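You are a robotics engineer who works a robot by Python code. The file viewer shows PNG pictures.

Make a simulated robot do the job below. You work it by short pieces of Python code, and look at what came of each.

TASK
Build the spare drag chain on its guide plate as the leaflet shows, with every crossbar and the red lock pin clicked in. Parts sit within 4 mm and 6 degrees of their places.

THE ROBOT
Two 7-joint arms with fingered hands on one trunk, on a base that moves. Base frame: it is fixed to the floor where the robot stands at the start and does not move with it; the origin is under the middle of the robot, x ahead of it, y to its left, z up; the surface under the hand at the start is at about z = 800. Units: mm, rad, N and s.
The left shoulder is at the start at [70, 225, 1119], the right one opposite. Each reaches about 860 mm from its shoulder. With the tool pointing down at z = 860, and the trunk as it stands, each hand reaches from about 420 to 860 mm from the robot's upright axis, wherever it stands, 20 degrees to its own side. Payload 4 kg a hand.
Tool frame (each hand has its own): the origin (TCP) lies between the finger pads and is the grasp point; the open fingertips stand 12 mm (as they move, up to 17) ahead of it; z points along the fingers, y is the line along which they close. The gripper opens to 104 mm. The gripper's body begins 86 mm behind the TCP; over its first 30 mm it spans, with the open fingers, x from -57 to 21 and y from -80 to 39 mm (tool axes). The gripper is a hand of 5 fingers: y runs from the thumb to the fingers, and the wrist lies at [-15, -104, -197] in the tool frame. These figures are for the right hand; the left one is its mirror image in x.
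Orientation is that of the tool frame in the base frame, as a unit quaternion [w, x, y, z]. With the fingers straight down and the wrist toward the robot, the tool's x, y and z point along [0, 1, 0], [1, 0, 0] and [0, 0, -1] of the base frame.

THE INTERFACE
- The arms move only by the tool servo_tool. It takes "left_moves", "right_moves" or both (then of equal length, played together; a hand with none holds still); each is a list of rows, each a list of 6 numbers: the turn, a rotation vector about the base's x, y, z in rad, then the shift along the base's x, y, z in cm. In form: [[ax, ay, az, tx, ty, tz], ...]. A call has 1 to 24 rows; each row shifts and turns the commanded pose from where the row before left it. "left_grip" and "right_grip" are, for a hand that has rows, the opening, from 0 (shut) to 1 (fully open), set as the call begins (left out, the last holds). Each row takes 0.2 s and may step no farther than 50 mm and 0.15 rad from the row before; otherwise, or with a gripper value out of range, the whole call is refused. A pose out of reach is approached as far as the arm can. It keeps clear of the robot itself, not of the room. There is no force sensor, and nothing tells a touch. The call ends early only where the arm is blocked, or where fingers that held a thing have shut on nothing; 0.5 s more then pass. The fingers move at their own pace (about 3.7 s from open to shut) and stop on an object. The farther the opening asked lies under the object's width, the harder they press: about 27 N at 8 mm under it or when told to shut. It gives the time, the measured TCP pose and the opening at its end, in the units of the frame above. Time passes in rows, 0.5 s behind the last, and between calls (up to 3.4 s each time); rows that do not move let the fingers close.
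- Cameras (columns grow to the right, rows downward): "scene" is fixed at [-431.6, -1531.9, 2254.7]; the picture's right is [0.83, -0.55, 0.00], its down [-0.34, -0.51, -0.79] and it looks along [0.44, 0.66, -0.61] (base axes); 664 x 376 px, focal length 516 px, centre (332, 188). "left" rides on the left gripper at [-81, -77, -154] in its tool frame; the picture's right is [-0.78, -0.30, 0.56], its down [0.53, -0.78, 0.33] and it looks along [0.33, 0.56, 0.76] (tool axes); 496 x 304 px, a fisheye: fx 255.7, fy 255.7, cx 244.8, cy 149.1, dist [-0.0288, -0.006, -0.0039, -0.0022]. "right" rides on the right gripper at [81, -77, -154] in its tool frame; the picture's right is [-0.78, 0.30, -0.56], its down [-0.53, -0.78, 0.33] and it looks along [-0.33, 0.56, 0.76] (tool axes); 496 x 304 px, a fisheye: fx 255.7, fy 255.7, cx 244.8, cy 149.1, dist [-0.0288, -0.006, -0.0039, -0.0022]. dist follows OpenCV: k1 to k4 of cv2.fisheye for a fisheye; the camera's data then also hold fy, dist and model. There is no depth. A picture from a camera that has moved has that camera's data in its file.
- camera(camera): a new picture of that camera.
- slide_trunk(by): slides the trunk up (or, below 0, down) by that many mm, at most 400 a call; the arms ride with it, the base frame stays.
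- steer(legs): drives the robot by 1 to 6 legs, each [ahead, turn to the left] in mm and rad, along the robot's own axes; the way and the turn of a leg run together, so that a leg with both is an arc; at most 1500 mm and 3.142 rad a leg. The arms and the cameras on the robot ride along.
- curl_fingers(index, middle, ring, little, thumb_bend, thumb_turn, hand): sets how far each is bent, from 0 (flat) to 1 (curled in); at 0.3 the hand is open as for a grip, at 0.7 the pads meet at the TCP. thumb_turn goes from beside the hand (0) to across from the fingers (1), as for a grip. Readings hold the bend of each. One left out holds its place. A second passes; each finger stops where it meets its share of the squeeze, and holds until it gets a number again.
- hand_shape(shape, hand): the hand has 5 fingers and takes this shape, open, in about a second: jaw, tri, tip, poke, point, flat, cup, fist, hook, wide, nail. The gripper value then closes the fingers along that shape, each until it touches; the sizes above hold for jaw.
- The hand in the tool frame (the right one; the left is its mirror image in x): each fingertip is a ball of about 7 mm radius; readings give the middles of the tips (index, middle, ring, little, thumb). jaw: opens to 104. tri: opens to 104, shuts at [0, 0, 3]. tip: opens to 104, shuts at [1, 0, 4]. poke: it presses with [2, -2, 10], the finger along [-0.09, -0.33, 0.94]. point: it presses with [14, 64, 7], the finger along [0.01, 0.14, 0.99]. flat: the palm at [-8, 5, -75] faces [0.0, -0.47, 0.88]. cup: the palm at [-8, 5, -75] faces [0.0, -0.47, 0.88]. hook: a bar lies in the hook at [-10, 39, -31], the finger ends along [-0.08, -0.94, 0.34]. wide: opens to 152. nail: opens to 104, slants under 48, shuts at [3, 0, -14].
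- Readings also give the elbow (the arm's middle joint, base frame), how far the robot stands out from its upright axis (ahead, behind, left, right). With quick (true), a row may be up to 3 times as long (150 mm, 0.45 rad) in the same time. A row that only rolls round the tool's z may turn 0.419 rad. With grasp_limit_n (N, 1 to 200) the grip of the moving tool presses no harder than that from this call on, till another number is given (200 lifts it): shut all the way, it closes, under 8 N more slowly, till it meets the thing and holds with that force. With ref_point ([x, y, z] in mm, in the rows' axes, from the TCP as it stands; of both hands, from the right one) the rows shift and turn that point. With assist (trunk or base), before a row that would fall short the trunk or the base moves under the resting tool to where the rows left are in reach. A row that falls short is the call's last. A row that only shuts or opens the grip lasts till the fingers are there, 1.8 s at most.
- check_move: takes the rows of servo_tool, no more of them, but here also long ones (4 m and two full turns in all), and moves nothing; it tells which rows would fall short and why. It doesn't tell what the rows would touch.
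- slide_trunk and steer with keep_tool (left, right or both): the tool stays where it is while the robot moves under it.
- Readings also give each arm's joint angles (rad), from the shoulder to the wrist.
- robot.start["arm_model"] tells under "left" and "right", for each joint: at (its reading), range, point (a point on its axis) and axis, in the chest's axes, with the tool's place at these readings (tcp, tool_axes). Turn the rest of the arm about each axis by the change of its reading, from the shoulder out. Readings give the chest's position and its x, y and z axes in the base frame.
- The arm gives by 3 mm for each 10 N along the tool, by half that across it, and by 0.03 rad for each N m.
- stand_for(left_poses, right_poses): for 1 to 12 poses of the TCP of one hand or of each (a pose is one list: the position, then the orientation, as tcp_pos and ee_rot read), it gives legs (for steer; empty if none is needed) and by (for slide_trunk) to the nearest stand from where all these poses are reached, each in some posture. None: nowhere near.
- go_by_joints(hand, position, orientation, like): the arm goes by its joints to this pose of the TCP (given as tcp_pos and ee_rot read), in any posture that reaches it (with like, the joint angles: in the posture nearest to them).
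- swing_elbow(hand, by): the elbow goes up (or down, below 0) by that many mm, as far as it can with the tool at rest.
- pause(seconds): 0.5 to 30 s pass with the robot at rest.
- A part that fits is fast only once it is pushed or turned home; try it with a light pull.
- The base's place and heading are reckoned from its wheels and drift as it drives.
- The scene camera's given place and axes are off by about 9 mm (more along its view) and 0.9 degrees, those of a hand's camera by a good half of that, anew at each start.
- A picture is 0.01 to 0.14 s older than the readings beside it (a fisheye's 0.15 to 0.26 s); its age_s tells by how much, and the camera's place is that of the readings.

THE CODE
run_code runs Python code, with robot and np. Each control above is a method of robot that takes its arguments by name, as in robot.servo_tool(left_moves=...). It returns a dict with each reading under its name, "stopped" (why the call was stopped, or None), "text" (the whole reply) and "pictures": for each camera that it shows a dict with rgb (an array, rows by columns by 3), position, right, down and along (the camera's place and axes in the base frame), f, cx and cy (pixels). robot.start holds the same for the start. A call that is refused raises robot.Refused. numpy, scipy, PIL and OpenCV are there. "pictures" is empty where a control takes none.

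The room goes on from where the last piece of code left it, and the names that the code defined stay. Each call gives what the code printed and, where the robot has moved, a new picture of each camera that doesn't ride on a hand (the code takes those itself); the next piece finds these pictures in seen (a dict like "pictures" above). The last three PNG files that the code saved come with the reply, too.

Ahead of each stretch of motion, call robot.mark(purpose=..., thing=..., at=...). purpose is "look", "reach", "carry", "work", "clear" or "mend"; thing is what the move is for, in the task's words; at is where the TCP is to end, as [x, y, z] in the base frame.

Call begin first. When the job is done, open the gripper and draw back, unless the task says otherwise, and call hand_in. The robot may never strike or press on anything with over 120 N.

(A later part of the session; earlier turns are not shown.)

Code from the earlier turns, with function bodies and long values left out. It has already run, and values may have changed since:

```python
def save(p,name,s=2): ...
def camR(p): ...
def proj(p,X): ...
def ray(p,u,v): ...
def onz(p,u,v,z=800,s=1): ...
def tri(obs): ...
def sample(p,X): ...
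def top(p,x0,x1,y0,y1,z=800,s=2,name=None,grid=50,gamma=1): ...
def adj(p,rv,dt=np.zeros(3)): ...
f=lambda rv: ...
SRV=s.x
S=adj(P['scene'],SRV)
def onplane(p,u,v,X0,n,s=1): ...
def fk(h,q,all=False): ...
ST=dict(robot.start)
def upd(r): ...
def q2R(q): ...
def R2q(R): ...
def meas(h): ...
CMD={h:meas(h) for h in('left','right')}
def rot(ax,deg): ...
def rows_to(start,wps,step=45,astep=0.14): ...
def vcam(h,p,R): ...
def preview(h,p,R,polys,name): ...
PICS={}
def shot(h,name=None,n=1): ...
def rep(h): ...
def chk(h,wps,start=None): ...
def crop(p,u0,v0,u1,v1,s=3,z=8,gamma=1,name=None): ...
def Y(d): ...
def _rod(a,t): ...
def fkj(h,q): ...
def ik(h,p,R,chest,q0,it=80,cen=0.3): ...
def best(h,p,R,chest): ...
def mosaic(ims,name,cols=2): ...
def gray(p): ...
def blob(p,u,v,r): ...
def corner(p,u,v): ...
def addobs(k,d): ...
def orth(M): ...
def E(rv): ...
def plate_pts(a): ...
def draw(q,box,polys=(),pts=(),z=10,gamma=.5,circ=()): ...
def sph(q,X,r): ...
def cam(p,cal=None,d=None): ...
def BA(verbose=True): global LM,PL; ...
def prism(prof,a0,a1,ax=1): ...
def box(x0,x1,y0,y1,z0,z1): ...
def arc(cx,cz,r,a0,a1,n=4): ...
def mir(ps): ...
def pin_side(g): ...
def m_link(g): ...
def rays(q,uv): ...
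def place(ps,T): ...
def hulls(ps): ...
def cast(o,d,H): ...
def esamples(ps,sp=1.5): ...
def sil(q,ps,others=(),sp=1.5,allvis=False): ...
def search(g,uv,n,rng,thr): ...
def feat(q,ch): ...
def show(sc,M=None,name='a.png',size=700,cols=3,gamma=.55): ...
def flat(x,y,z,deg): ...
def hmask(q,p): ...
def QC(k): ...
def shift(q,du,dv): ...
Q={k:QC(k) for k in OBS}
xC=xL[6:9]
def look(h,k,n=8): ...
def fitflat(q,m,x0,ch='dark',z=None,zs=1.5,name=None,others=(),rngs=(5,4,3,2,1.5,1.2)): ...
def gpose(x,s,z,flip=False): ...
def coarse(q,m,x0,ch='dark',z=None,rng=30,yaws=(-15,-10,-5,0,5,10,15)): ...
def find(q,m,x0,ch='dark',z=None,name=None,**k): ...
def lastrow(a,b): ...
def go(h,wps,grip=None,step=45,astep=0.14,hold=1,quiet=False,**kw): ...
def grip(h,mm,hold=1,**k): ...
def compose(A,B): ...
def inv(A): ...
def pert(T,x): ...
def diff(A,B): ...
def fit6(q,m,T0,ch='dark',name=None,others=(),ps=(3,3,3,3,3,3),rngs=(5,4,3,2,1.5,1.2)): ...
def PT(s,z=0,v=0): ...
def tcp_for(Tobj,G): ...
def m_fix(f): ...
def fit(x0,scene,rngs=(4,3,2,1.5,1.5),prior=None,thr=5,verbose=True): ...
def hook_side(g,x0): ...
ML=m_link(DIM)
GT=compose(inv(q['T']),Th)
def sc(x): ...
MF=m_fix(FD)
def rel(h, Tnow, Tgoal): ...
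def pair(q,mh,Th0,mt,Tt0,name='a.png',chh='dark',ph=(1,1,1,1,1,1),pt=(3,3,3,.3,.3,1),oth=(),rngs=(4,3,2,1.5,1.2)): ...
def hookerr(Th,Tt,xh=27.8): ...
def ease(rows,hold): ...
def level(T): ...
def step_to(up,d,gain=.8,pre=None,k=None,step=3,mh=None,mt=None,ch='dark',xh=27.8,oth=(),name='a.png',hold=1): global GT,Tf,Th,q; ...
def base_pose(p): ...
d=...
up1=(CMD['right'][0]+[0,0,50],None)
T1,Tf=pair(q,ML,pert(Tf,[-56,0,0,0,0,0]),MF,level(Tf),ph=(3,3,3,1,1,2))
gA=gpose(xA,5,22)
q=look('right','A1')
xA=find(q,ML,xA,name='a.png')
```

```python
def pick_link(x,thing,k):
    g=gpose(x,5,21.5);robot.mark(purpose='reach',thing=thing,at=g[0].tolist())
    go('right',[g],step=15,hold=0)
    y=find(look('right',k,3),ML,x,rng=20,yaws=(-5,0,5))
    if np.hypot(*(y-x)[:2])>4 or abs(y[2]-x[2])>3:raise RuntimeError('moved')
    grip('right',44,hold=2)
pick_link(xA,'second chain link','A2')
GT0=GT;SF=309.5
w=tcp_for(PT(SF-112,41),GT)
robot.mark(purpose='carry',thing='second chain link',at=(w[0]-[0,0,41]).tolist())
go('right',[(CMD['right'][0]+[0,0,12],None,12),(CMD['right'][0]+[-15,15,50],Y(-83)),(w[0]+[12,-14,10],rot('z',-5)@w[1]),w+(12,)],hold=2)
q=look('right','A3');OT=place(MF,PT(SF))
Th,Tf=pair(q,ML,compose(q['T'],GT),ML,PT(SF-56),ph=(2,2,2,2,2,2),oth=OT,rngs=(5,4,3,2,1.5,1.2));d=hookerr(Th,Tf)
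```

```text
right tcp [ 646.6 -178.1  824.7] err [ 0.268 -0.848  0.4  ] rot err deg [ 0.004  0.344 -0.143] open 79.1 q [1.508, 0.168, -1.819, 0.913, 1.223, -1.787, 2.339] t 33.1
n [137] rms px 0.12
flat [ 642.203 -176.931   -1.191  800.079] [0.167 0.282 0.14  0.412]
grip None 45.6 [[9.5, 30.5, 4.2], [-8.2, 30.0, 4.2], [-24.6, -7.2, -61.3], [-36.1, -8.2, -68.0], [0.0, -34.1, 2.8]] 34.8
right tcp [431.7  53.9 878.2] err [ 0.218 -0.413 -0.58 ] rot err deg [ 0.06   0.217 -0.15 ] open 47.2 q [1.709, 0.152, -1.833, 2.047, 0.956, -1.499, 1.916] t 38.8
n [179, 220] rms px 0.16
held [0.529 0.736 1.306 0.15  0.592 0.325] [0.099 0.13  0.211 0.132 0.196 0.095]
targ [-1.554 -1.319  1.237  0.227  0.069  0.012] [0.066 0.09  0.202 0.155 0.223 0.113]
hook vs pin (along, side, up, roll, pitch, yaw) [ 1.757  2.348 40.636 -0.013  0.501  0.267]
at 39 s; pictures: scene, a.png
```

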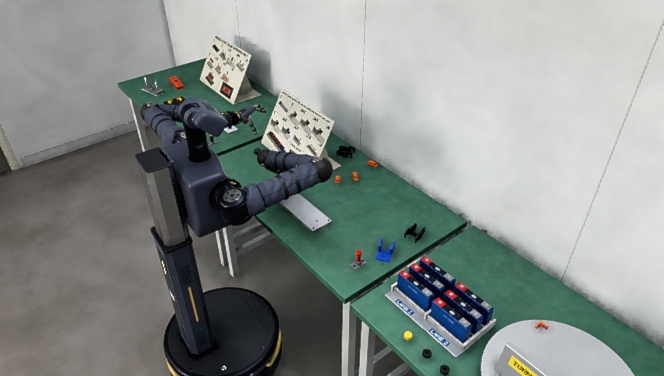

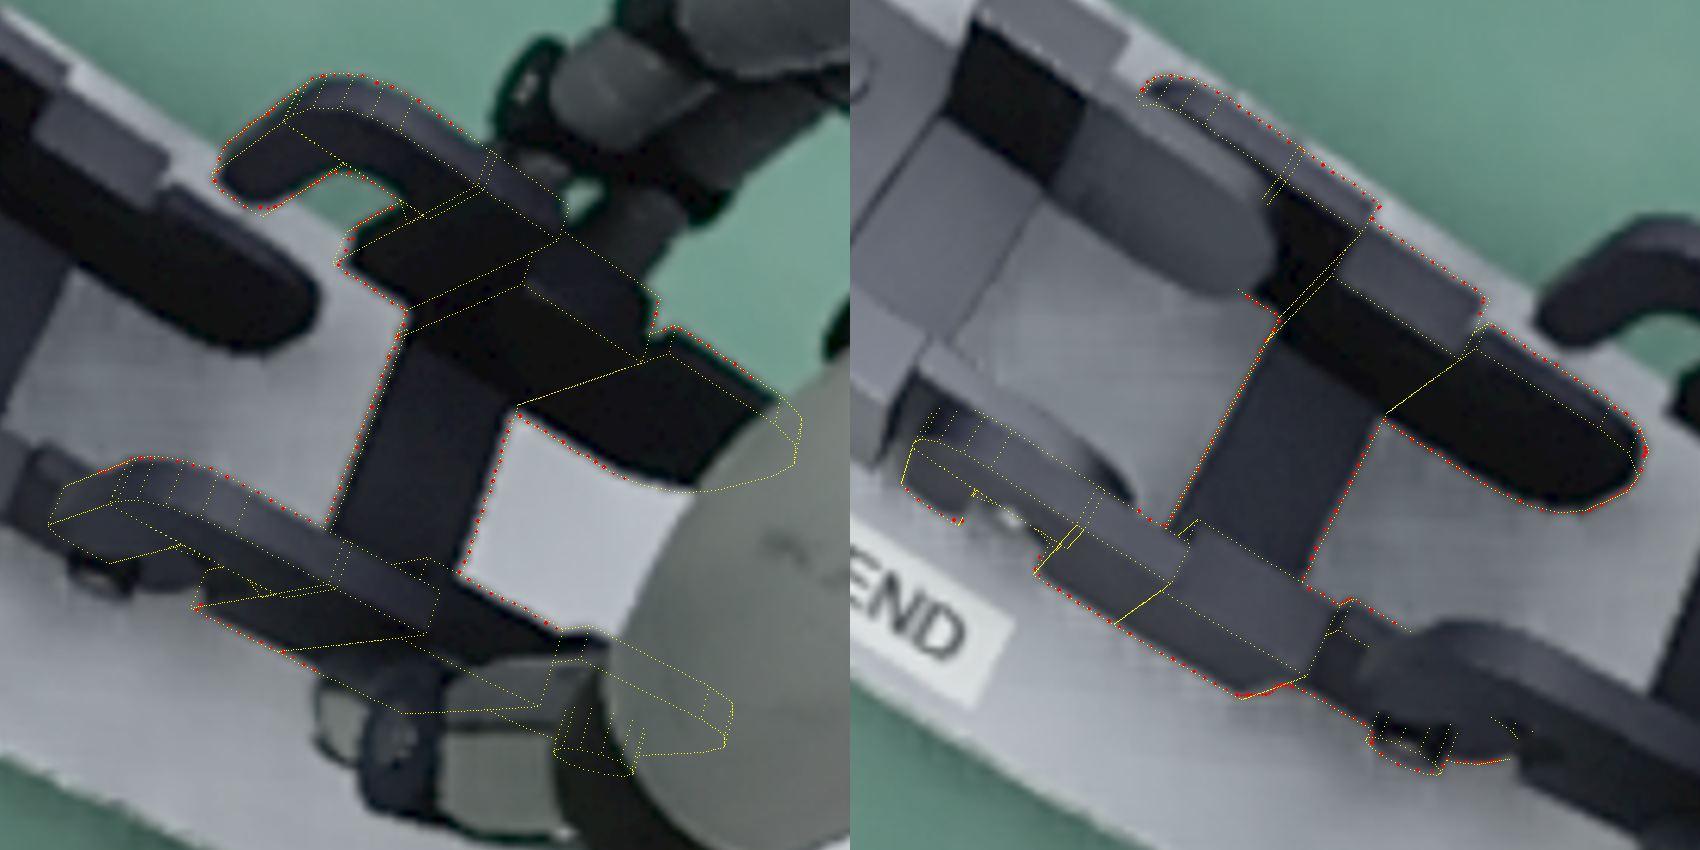

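```python
d=step_to(36,d,gain=.9,oth=OT,hold=2)
if abs(d[1])>.7 or abs(d[0])>1.2: d=step_to(35,d,gain=.8,oth=OT,hold=2)
d=step_to(29.5,d,pre=34.7,oth=OT,step=2)
```

```text
right tcp [432.7  53.2 873.3] err [-0.901  0.508 -0.652] rot err deg [-0.052 -0.139  0.095] open 47.2 q [1.698, 0.161, -1.845, 2.049, 0.932, -1.489, 1.922] t 39.7
n [181, 223] rms px 0.17
held [ 0.013  0.009  0.014  0.001  0.036 -0.027] [0.096 0.129 0.208 0.127 0.19  0.091]
targ [ 0.641  0.631  0.339  0.333  0.049 -0.103] [0.062 0.087 0.193 0.159 0.207 0.109]
[[9.5, 30.5, 4.2], [-8.0, 29.3, 3.8]] [-0.3, -35.4, 3.2]
hook vs pin (along, side, up, roll, pitch, yaw) [-0.254 -0.185 35.633 -0.212  0.149  0.175]
right tcp [431.7  53.9 866.5] err [-1.715  1.069 -1.269] rot err deg [-0.007  0.012 -0.005] open 47.2 q [1.686, 0.159, -1.85, 2.042, 0.923, -1.485, 1.927] t 40.8
n [169, 210] rms px 0.17
held [-0.032 -0.029 -0.037  0.023 -0.039  0.008] [0.097 0.131 0.208 0.144 0.205 0.103]
targ [-0.506  0.406 -2.317  0.232  0.123  0.174] [0.065 0.092 0.213 0.17  0.208 0.112]
[[9.5, 30.5, 4.2], [-8.0, 29.3, 3.8]] [-0.3, -35.4, 3.2]
hook vs pin (along, side, up, roll, pitch, yaw) [ 0.512 -0.268 31.652  0.126 -0.101 -0.16 ]
at 41 s; pictures: scene, a.png
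```

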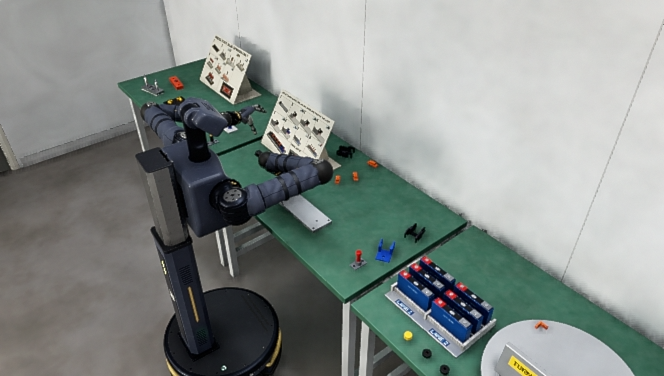

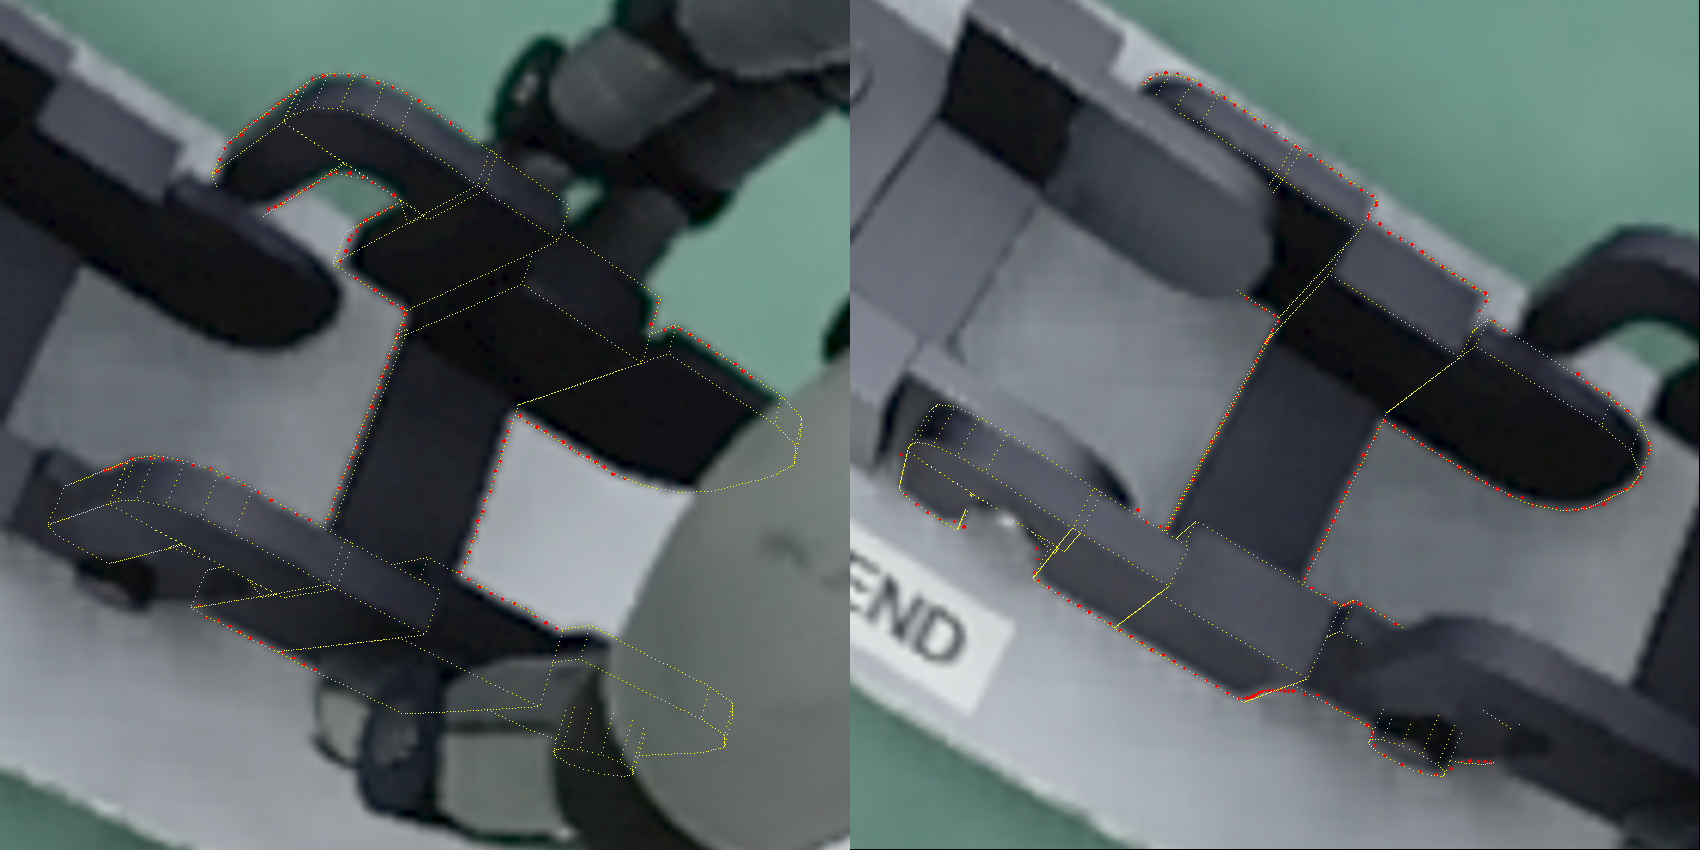

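```python
def down(dz,d,gain=.5,**k):return step_to(d[2]-dz,d,gain=gain,**k)
d=down(13,d,gain=.7,oth=OT,step=5,hold=2)
if d[2]<18.5 and abs(d[4])<1.5: d=step_to(0,d,gain=.3,oth=OT,step=4,hold=2)
```

```text
right tcp [433.5  52.2 854. ] err [ 0.287 -0.255 -0.799] rot err deg [-0.028  0.184 -0.118] open 47.2 q [1.662, 0.155, -1.873, 2.037, 0.892, -1.478, 1.939] t 41.9
n [136, 193] rms px 0.15
held [ 0.055  0.048  0.039  0.076 -0.032 -0.024] [0.114 0.144 0.227 0.189 0.326 0.212]
targ [ 0.402 -0.574  1.673  0.347  0.124 -0.047] [0.062 0.099 0.21  0.169 0.215 0.126]
[[9.5, 30.5, 4.2], [-8.0, 29.3, 3.8]] [-0.3, -35.4, 3.2]
hook vs pin (along, side, up, roll, pitch, yaw) [-0.487  0.161 17.122  0.05  -0.061 -0.06 ]
right tcp [431.9  52.7 837.6] err [-1.251  0.132 -0.084] rot err deg [ 0.073  0.122 -0.136] open 47.1 q [1.651, 0.143, -1.909, 2.028, 0.867, -1.457, 1.962] t 43.4
n [112, 176] rms px 0.17
held [-0.035  0.078  0.086  0.127  0.177 -0.151] [0.145 0.158 0.25  0.242 0.37  0.21 ]
targ [-0.565  0.169 -0.52   0.407  0.128 -0.042] [0.059 0.104 0.197 0.135 0.201 0.129]
[[9.5, 30.5, 4.2], [-8.0, 29.3, 3.8]] [-0.3, -35.4, 3.2]
hook vs pin (along, side, up, roll, pitch, yaw) [ 0.297  0.224  0.673  0.082  0.102 -0.156]
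at 43 s; pictures: scene, a.png
```

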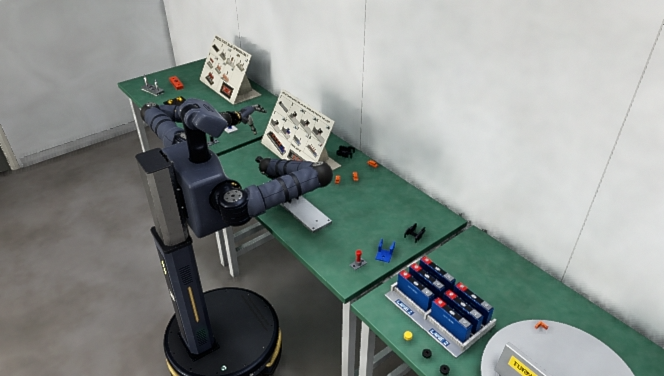

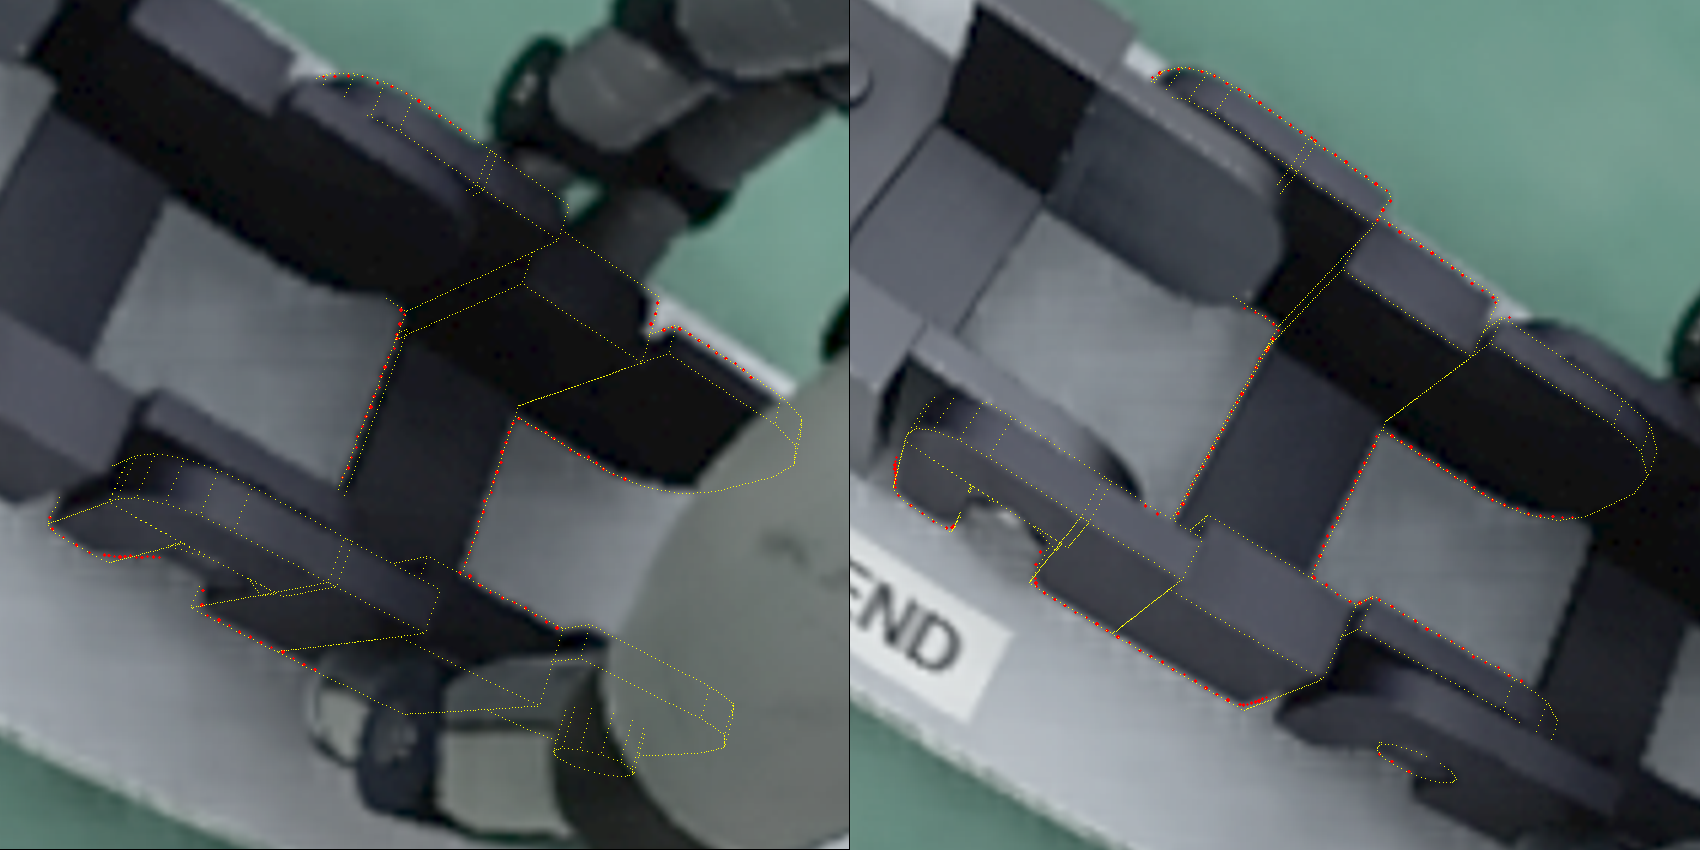

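```python
def release(thing,mm=79,up=50,dz=-.5,hold=2):
    robot.mark(purpose='clear',thing=thing,at=(CMD['right'][0]+[0,0,up]).tolist())
    go('right',[(CMD['right'][0]+[0,0,dz],None)],grip=mm/104,hold=1,quiet=True)
    go('right',[(CMD['right'][0]+[0,0,12],None,12),(CMD['right'][0]+[0,0,up],None)],step=25,hold=hold)
release('second chain link')
q=look('right','P2');T2,T1=pair(q,ML,pert(Tf,[-56,0,0,0,0,0]),ML,level(Tf),ph=(3,3,3,1,1,2),oth=OT);hookerr(T2,T1);save(q,'b.png',3)
print(diff(PT(SF-56),T1),diff(PT(SF-112),T2))
c=onz(Q['R2'],990,155,818,3);print(c)
x=coarse(Q['R2'],ML,[c[0],c[1],-40],yaws=range(-30,31,5),rng=8);print(x)
sc=lambda x:[(Q[k],place(ML,flat(x[0],x[1],x[3],x[2])),[],'dark') for k in('R2','R6')]
xD,sd,M=fit([*x,802],sc,prior=lambda x:np.array([(x[3]-802)/.5]));print(xD,sd);show(sc(xD),M,'c.png')
print('wall',[onz(Q['L0'],u,v,802,3) for u,v in[(720,345),(900,200),(1100,50)]],[onz(Q['R2'],u,v,802,3) for u,v in[(985,60),(1035,212),(1050,270)]])
print('leaflet',tri([(Q['R2'],918/3,102/3),(Q['R6'],1045/3,168/3),(Q['R3'],1143/3,333/3)]),onz(Q['R6'],1045,168,804,3),onplane(Q['R6'],1286,43,LM['br'],(LM['bl']-LM['br']),3))
```

```text
right tcp [432.1  52.4 887.4] err [-1.051 -0.168  0.216] rot err deg [ 0.073  0.122 -0.136] open 80.0 q [1.73, 0.166, -1.822, 2.054, 0.976, -1.492, 1.915] t 46.5
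n [206, 179] rms px 0.15
held [-0.046  0.122  0.326  0.048 -0.419 -0.102] [0.127 0.109 0.25  0.168 0.297 0.113]
targ [-0.033  0.007  0.327  0.34   0.163  0.001] [0.068 0.111 0.273 0.145 0.218 0.119]
hook vs pin (along, side, up, roll, pitch, yaw) [-0.213  0.063  0.185  0.115 -0.454 -0.104]
[-1.613 -0.68   0.74   0.34   0.163 -0.003] [-1.625 -0.563  0.865  0.455 -0.291 -0.109]
[844.258 202.974 818.   ]
[844.258 202.974 -50.   ]
n [237, 235] rms px 0.21
[847.821 204.594 -51.671 800.99 ] [0.564 0.754 0.26  0.322]
wall [array([927.314, 145.611, 802.   ]), array([941.078, -53.9  , 802.   ]), array([ 955.675, -288.762,  802.   ])] [array([909.237, 449.622, 802.   ]), array([932.37 , 197.206, 802.   ]), array([937.022, 122.348, 802.   ])]
leaflet (array([756.667, 215.868, 810.23 ]), [array([-0.105, -0.006]), array([0.131, 0.027]), array([-0.025, -0.008])]) [764.146 231.431 804.   ] [ 733.226  133.658 1064.666]
at 47 s; pictures: scene, a.png, b.png, c.png
```

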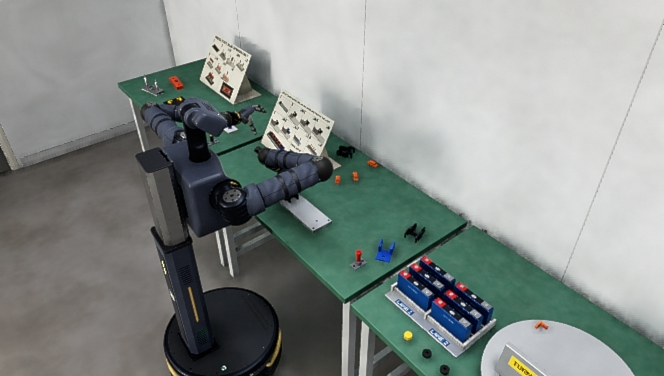

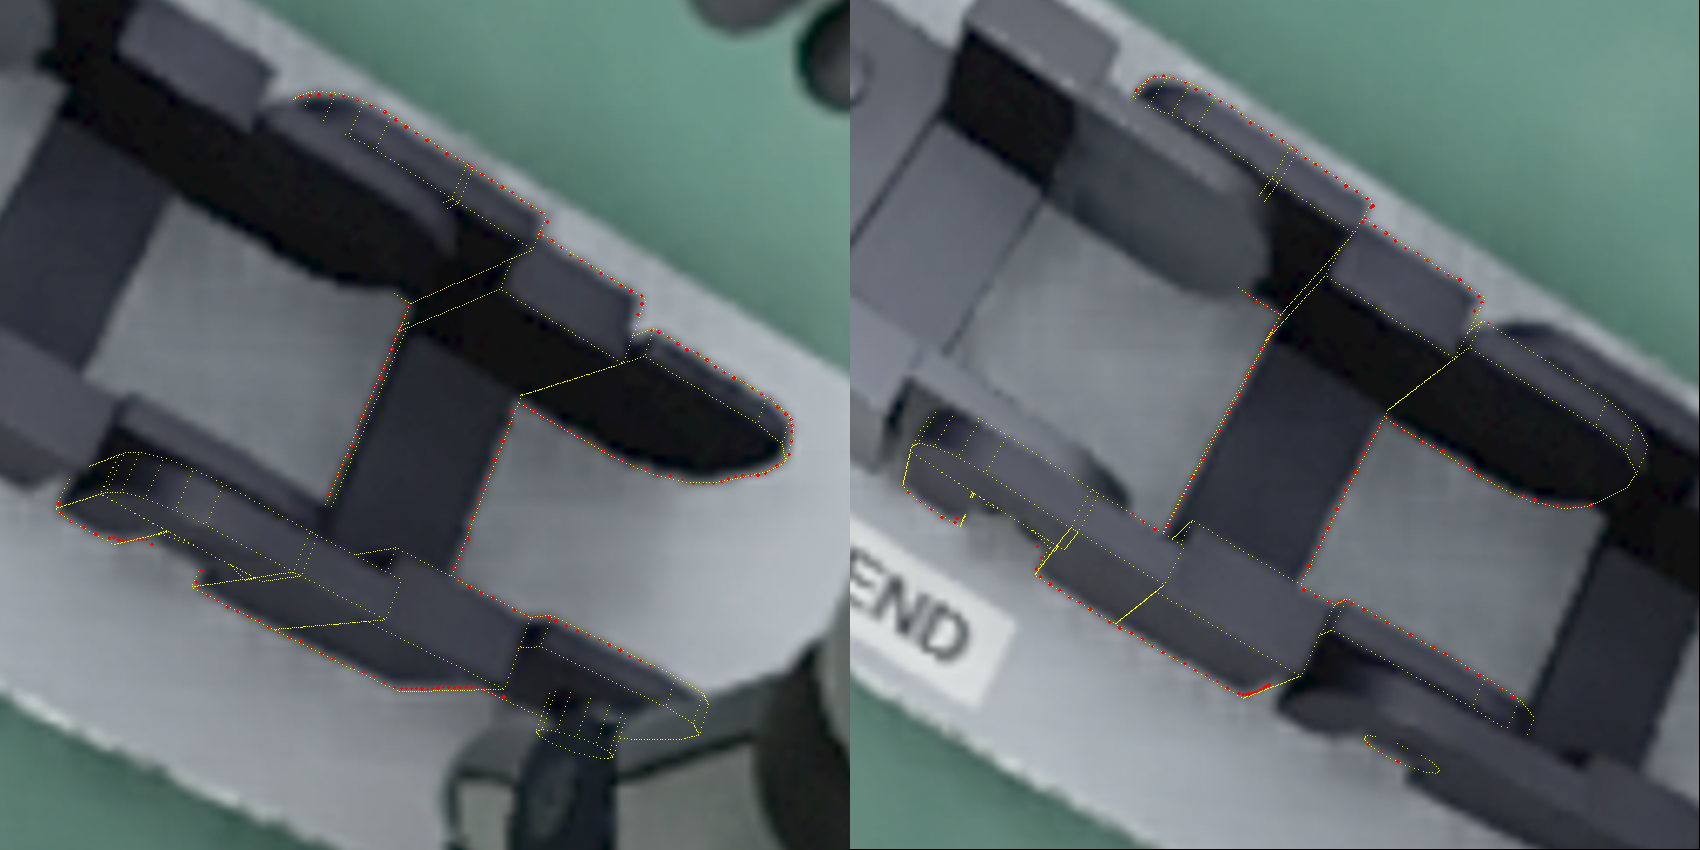

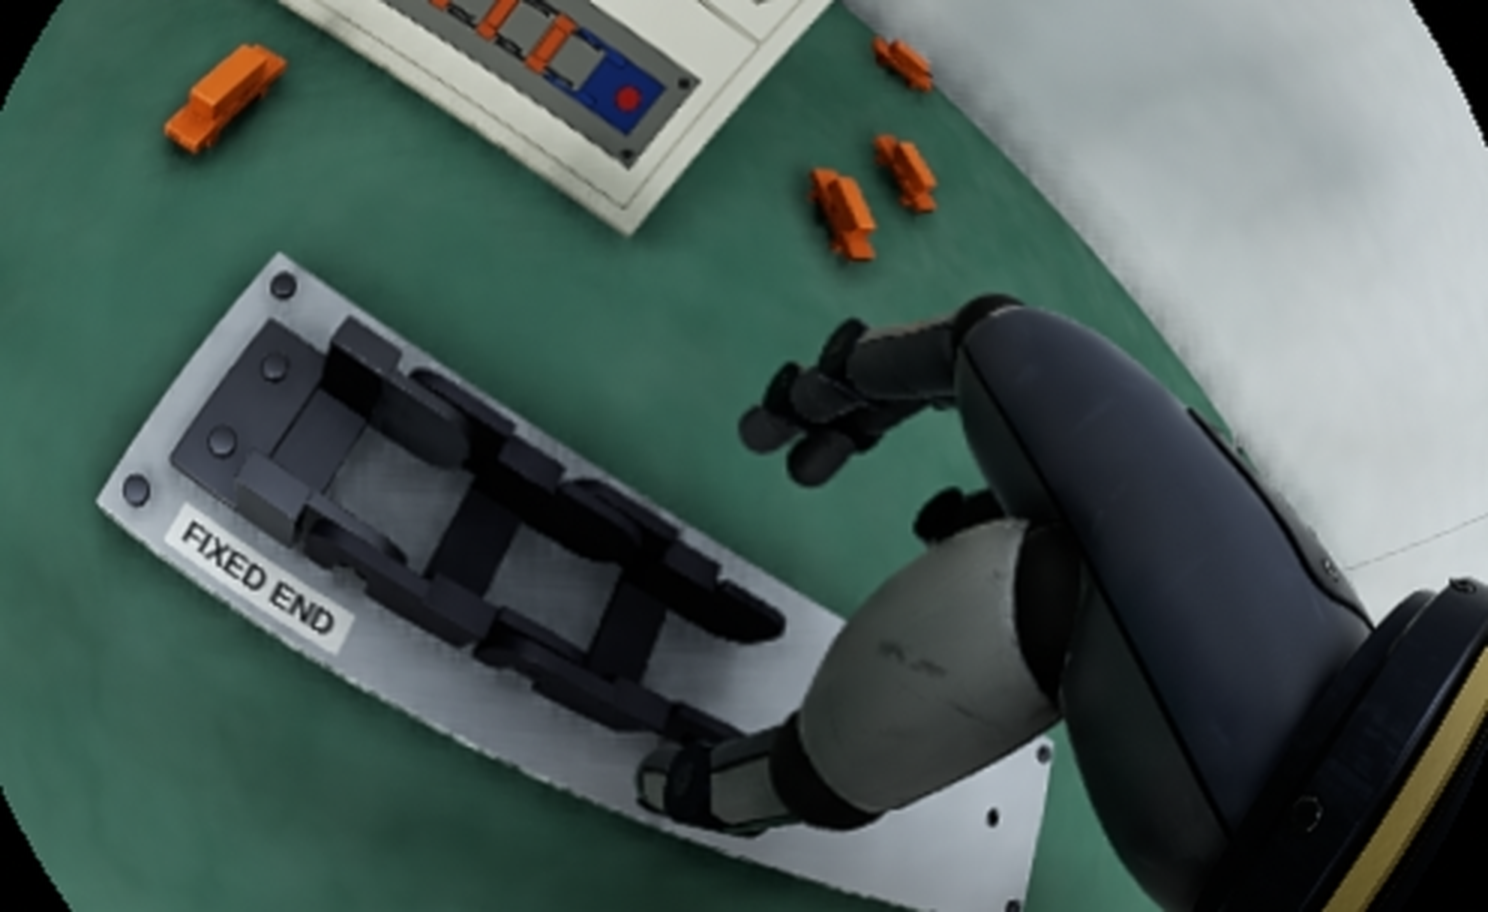

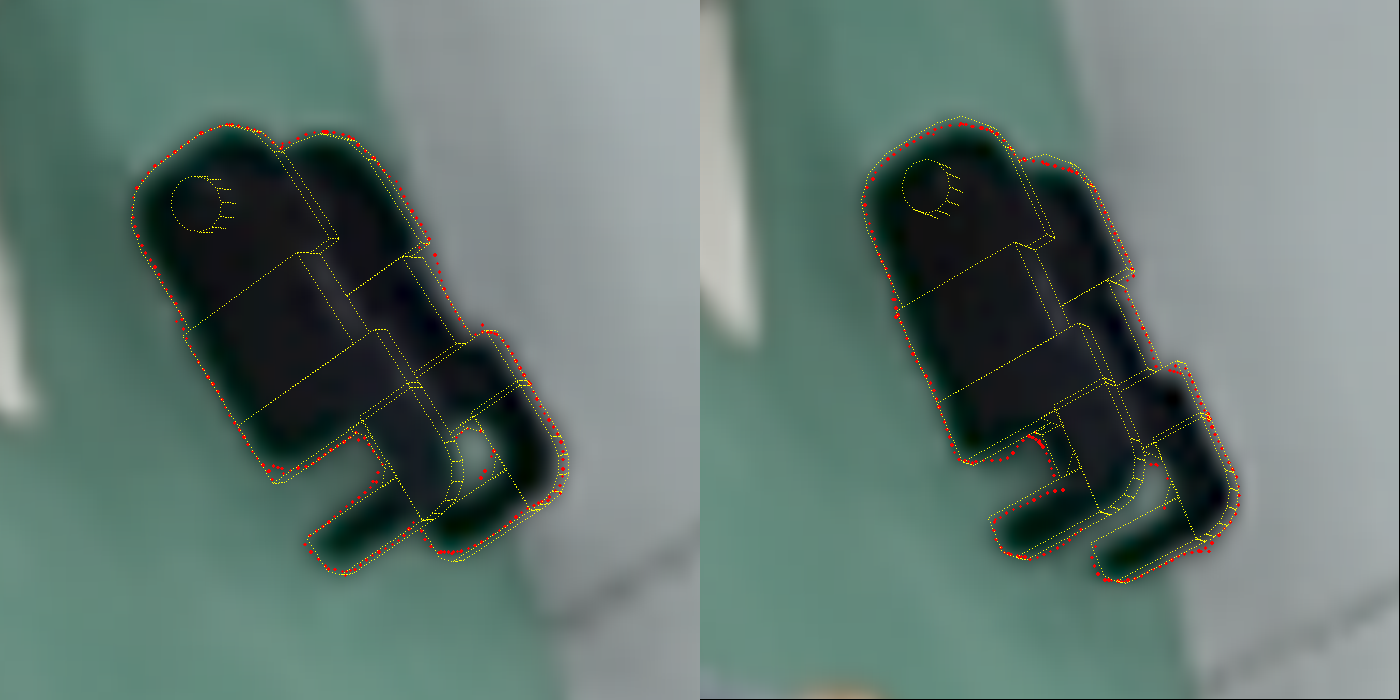

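```python
for uv in[(600,712),(575,545),(668,680),(555,690)]:print(onplane(S,*uv,np.array([0,-140,0]),np.array([0,1,0]),3))
gC=gpose(xC,5,22)
def sh(w,x0,dz=0):return (np.array(w[0])-[x0,0,dz],w[1])
def short(t):return t.split('\n')[0][:260]
def ck(h,wps):
    rows,_=rows_to(CMD[h],wps,1000,3);return short(robot.check_move(**{h+'_moves':rows})['text'])
P3=tcp_for(PT(SF-168),GT);P5=tcp_for(PT(SF-280),GT)
for x0,dz in[(100,0),(140,0),(180,0),(180,80),(220,80),(220,160),(250,160),(250,240),(250,320)]:
    o=best('right',*P3,(x0,0,1120+dz));o2=best('right',*gC,(x0,0,1120+dz))
    print(x0,dz,'P3',o[0],'%.0f %.2f'%o[1:3],'C %.0f %.2f'%o2[1:3]);print('    ',ck('right',[sh(P3,x0,dz),sh(P5,x0,dz)]))
```

```text
[ -49.271 -140.     973.764]
[ -38.758 -140.    1220.522]
[  40.379 -140.     980.092]
[ -95.441 -140.    1033.014]
100 0 P3 [ 1.57   0.205 -1.933  2.392  0.761 -1.709  2.184] 0 0.12 C 47 0.00
     right hand would fall short: row 2 (row 2: joint 4 at its end (1 is at the shoulder); short by 57.0 mm and 0.0 rad; the last pose is in reach with the trunk moved by 100.0 mm; with assist the robot looks for a place from which the rows are in reach)
140 0 P3 [-0.232 -0.225 -0.927  2.466 -0.781 -1.821  0.287] 0 0.05 C 14 0.11
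     right hand would fall short: row 2 (row 2: joint 4 at its end (1 is at the shoulder); short by 94.0 mm and 0.0 rad; the last pose is in reach with the trunk moved by 100.0 mm; with assist the robot looks for a place from which the rows are in reach)
180 0 P3 [-0.4   -0.207 -1.045  2.513 -0.922 -1.749  0.29 ] 4 0.00 C 0 0.24
     right hand would fall short: row 1, 2 (row 1: the arm would meet the robot's body; short by 34.0 mm and 0.0 rad; the last pose is in reach with the trunk moved by 150.0 mm; with assist the robot looks for a place from which the rows are in reach)
180 80 P3 [-0.339  0.062 -1.008  2.386 -0.735 -1.616  0.624] 0 0.13 C 0 0.27
     right hand would fall short: row 1, 2 (row 1: the arm would meet the robot's body; short by 39.0 mm and 0.0 rad; the last pose is in reach with the trunk moved by 100.0 mm; with assist the robot looks for a place from which the rows are in reach)
220 80 P3 [-0.456  0.101 -1.094  2.417 -0.86  -1.577  0.671] 0 0.10 C 0 0.47
     right hand would fall short: row 1, 2 (row 1: the arm would meet the robot's body; short by 85.0 mm and 0.0 rad; the last pose is in reach with the trunk moved by 100.0 mm; with assist the robot looks for a place from which the rows are in reach)
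220 160 P3 [-0.352  0.26  -1.112  2.218 -0.755 -1.453  0.96 ] 0 0.30 C 0 0.41
     right hand would fall short: row 1, 2 (row 1: the arm would meet the robot's body; short by 100.0 mm and 0.0 rad; another posture of the arm reaches the last pose; with assist the robot looks for a place from which the rows are in reach)
250 160 P3 [-0.417  0.282 -1.163  2.226 -0.84  -1.444  1.005] 0 0.29 C 0 0.57
     right hand would fall short: row 1, 2 (row 1: the arm would meet the robot's body; short by 133.0 mm and 0.0 rad; another posture of the arm reaches the last pose; with assist the robot looks for a place from which the rows are in reach)
250 240 P3 [-0.333  0.329 -1.186  1.982 -0.802 -1.302  1.227] 0 0.53 C 8 0.26
     every row is in reach
250 320 P3 [-0.213  0.32  -1.273  1.692 -0.792 -1.185  1.466] 0 0.72 C 50 0.07
     every row is in reach
at 47 s; pictures: scene
```

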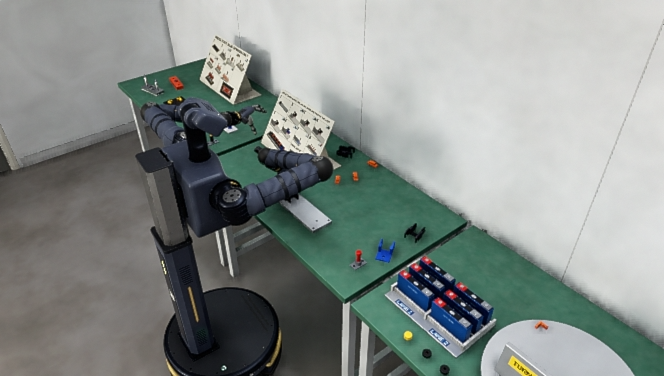

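```python
for z in(760,800,840,880):print(z,[onz(S,u,v,z,3).round() for u,v in[(455,685),(490,760),(573,725)]])
print('edge',[onz(Q['R2'],u,v,802,3).round() for u,v in[(250,0),(150,150),(0,370)]])
br=np.array([581.5,124,803]);tr=np.array([735,134.7,1066]);ew=np.array([-.07,.9975,0]);nb=np.cross(tr-br,ew);nb/=np.linalg.norm(nb);nb*=np.sign(nb[0])
g1,g2=np.meshgrid(np.linspace(0,1,32),np.linspace(0,420,43));OB=(br+g1.reshape(-1,1)*(tr-br)+g2.reshape(-1,1)*ew);OB=np.r_[OB,OB+6*nb]
ap=br+.7*(tr-br);ft=np.array([773,137.4,803]);W=[]
for a in np.linspace(0,1,20):
    for w in np.linspace(80,340,26):W.append(ap+(ft-ap)*a+w*ew)
    for b in np.linspace(0,1,15):W.append((ap+(ft-ap)*a)*(1-b)+br*b+80*ew)
from scipy.spatial import cKDTree
KD=cKDTree(np.r_[OB,W]);eu=np.array([.9975,.07,0])
def seg(a,b,r,n=8):return [(np.array(a)+(np.array(b)-a)*t,r) for t in np.linspace(0,1,n)]
HS=seg([-15,-104,-197],[-15,-50,-125],46,4)+seg([81,-77,-154],[95,-95,-180],26,2)+seg([81,-85,-165],[0,-75,-160],15,4)
for x_ in(2,-17,-36):HS+=seg([x_,-40,-115],[x_,20,-80],24,4)+seg([x_,20,-80],[x_,30,-55],22,2)
for x_ in(9,-9):HS+=seg([x_,45,-55],[x_,55,-25],13,3)+seg([x_,55,-25],[x_,47,3],10,3)
HS+=seg([5,-40,-90],[0,-52,-30],18,4)+seg([0,-55,-25],[0,-48,3],10,3)
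HP=np.array([s[0] for s in HS]);HR=np.array([s[1] for s in HS])
def clear(h,p,R,o=None):
    X=np.array(p)+(HP*([1,1,1] if h=='right' else [-1,1,1]))@R.T;r=HR
    out=[(KD.query(X)[0]-r).min(),(937-X@eu-r).min()]
    if o is not None:
        A=np.array([s[0] for s in seg(o[3],o[4],0,12)]);out.append((KD.query(A)[0]-50).min())
    return np.round(out)
def tilt(w,deg):return w[0],w[1]@rot('y',deg)
gD=gpose(xD,5,22,True)
for x0,dz in[(270,120),(270,230),(300,120),(300,180),(300,240),(320,240)]:
    for t in(0,-10,-20,-30):
        w=tilt(gD,-t);o=best('right',*w,(x0,0,1120+dz));print(x0,dz,t,o[0].round(2),'%.0f %.2f'%o[1:3],o[3].round(),o[4].round(),clear('right',*w,o))
```

```text
760 [array([-134.,  261.,  760.]), array([-146.,   87.,  760.]), array([-27.,  89., 760.])]
800 [array([-142.,  213.,  800.]), array([-154.,   44.,  800.]), array([-38.,  45., 800.])]
840 [array([-150.,  165.,  840.]), array([-161.,    0.,  840.]), array([-49.,   2., 840.])]
880 [array([-158.,  117.,  880.]), array([-169.,  -43.,  880.]), array([-59., -41., 880.])]
edge [array([266., -24., 802.]), array([ 276., -142.,  802.]), array([ 259., -264.,  802.])]
270 120 0 [ 1.04 -0.22 -1.42  0.83  0.69 -0.83  0.54] 0 0.18 [ 615. -133. 1081.] [ 778.  124. 1022.] [-11.   7.   1.]
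270 120 -10 [ 1.04 -0.18 -1.4   0.81  0.92 -0.74  0.42] 0 0.22 [ 619. -147. 1081.] [ 799.   97. 1016.] [-2.  2. 33.]
270 120 -20 [ 1.03 -0.16 -1.36  0.74  1.2  -0.67  0.23] 0 0.24 [ 619. -154. 1078.] [ 820.   72. 1005.] [11. -2. 65.]
270 120 -30 [ 1.   -0.17 -1.26  0.62  1.49 -0.67 -0.04] 0 0.23 [ 615. -150. 1072.] [838.  48. 988.] [27. -6. 95.]
270 230 0 [ 0.91 -0.4  -1.34  0.1   0.85 -0.42  0.12] 84 0.00 [ 576.  -78. 1171.] [ 796.   68. 1007.] [-11.   7.  45.]
270 230 -10 [ 0.92 -0.4  -1.4   0.03  1.47 -0.41 -0.33] 17 0.00 [ 576.  -78. 1171.] [ 784.   92. 1016.] [-2.  2. 19.]
270 230 -20 [ 0.9  -0.4  -1.2   0.07  1.59 -0.49 -0.53] 34 0.00 [ 579. -109. 1154.] [ 791.   58. 1000.] [11. -2. 55.]
270 230 -30 [ 0.81 -0.26 -1.12  0.4   1.51 -0.55 -0.38] 46 0.14 [ 575.  -82. 1167.] [795.  47. 990.] [27. -6. 65.]
300 120 0 [ 1.01 -0.16 -1.44  1.01  0.61 -0.9   0.65] 0 0.24 [ 643. -152. 1069.] [ 778.  124. 1022.] [-11.   7.   4.]
300 120 -10 [ 1.01 -0.11 -1.42  0.99  0.81 -0.79  0.58] 0 0.29 [ 647. -168. 1069.] [ 799.   97. 1016.] [-2.  2. 33.]
300 120 -20 [ 1.   -0.08 -1.39  0.95  1.05 -0.69  0.43] 0 0.32 [ 647. -179. 1066.] [ 820.   72. 1005.] [11. -2. 66.]
300 120 -30 [ 0.97 -0.07 -1.34  0.86  1.35 -0.64  0.2 ] 0 0.33 [ 643. -183. 1059.] [838.  48. 988.] [27. -6. 99.]
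300 180 0 [ 0.9  -0.23 -1.41  0.8   0.54 -0.76  0.58] 0 0.17 [ 620. -130. 1106.] [ 778.  124. 1022.] [-11.   7.   0.]
300 180 -10 [ 0.91 -0.19 -1.39  0.78  0.8  -0.66  0.45] 0 0.21 [ 625. -143. 1107.] [ 799.   97. 1016.] [-2.  2. 32.]
300 180 -20 [ 0.91 -0.17 -1.36  0.71  1.13 -0.58  0.21] 0 0.23 [ 627. -150. 1106.] [ 820.   72. 1005.] [11. -2. 64.]
300 180 -30 [ 0.88 -0.19 -1.23  0.57  1.46 -0.59 -0.14] 0 0.21 [ 621. -143. 1102.] [838.  48. 988.] [27. -6. 94.]
300 240 0 [ 0.83 -0.39 -1.36  0.41  0.56 -0.53  0.41] 0 0.01 [ 593.  -82. 1162.] [ 778.  124. 1022.] [-11.   7.  -6.]
300 240 -10 [ 0.85 -0.37 -1.32  0.34  0.97 -0.45  0.08] 0 0.03 [ 599.  -87. 1165.] [ 799.   97. 1016.] [-2.  2. 25.]
300 240 -20 [ 0.9  -0.4  -1.5   0.11 -1.3   0.44  2.66] 9 0.00 [ 602.  -78. 1176.] [ 818.   65. 1005.] [11. -2. 57.]
300 240 -30 [ 0.79 -0.28 -1.13  0.37  1.54 -0.54 -0.43] 27 0.12 [ 600.  -81. 1172.] [815.  42. 985.] [27. -6. 76.]
320 240 0 [ 0.79 -0.3  -1.39  0.61  0.44 -0.62  0.55] 0 0.10 [ 612. -108. 1145.] [ 778.  124. 1022.] [-11.   7.  -3.]
320 240 -10 [ 0.81 -0.27 -1.37  0.59  0.77 -0.52  0.35] 0 0.14 [ 619. -119. 1146.] [ 799.   97. 1016.] [-2.  2. 29.]
320 240 -20 [ 0.81 -0.27 -1.28  0.47  1.2  -0.47 -0.05] 0 0.13 [ 620. -118. 1148.] [ 820.   72. 1005.] [11. -2. 60.]
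320 240 -30 [ 0.87 -0.38 -1.5   0.12 -0.98  0.52  2.46] 2 0.02 [ 620.  -84. 1169.] [836.  48. 989.] [27. -6. 81.]
at 47 s; pictures: none, as the robot has not moved
```

```python
A=[];b=[]
for qq,uvs in[(Q['L0'],[(90,18),(300,140),(500,265)]),(Q['R2'],[(1040,211),(1200,112),(1370,6)]),(Q['R6'],[(1150,305),(1300,227),(1470,138)]),(Q['R3'],[(1262,470),(1480,377)]),(Q['P2'],[(1350,570),(1480,518)]),(S,[(1097,20),(1082,430)])]:
    for u,v in uvs:
        dd=ray(qq,u/3,v/3);n=np.array([-dd[1],dd[0]]);n/=np.linalg.norm(n);w=1 if qq is not S else .4;A.append(n*w);b.append(n@qq['position'][:2]*w)
s_=np.linalg.lstsq(np.array(A),np.array(b),rcond=None)[0];print('seam',s_,s_@eu[:2],np.array(A)@s_-b)
X0=np.array([762,226,804.])
for k,uvs in[('R3',[(1143,333),(1250,229)]),('R6',[(1045,168),(1135,52)]),('R2',[(918,102),(980,5)])]:print(k,[onplane(Q[k],u,v,X0,ew,3).round() for u,v in uvs])
print([onplane(S,700+u/2,330+v/2,X0,ew,3).round() for u,v in[(573,283),(553,220)]])
s3=adj(shot('scene','S3',8),SRV);ims=[]
for sq,T in[(adj(PICS['S1'],SRV),PICS['R1']['tcp']),(s3,meas('right'))]:
    c=proj(sq,T[0]+[0,0,100]);bx=(c[0]-35,c[1]-35,c[0]+35,c[1]+35)
    ims+=[draw(sq,bx,z=11,gamma=.6),draw(sq,bx,[(sph(sq,T[0]+T[1]@x_,r_),(255,255,0)) for x_,r_ in zip(HP,HR)],z=11,gamma=.6)]
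mosaic(ims,'a.png')
```

```text
seam [ 599.378 -116.302] 589.7384777859153 [-127.086 -126.605 -126.438   29.457   29.916   29.179   58.8     58.63    59.816   54.165   54.599   73.688   73.068   25.753   27.293]
R3 [array([762., 226., 807.]), array([719., 223., 948.])]
R6 [array([761., 226., 806.]), array([716., 223., 946.])]
R2 [array([763., 226., 805.]), array([725., 223., 923.])]
[array([759., 226., 808.]), array([739., 224., 878.])]
at 47 s; pictures: a.png
```

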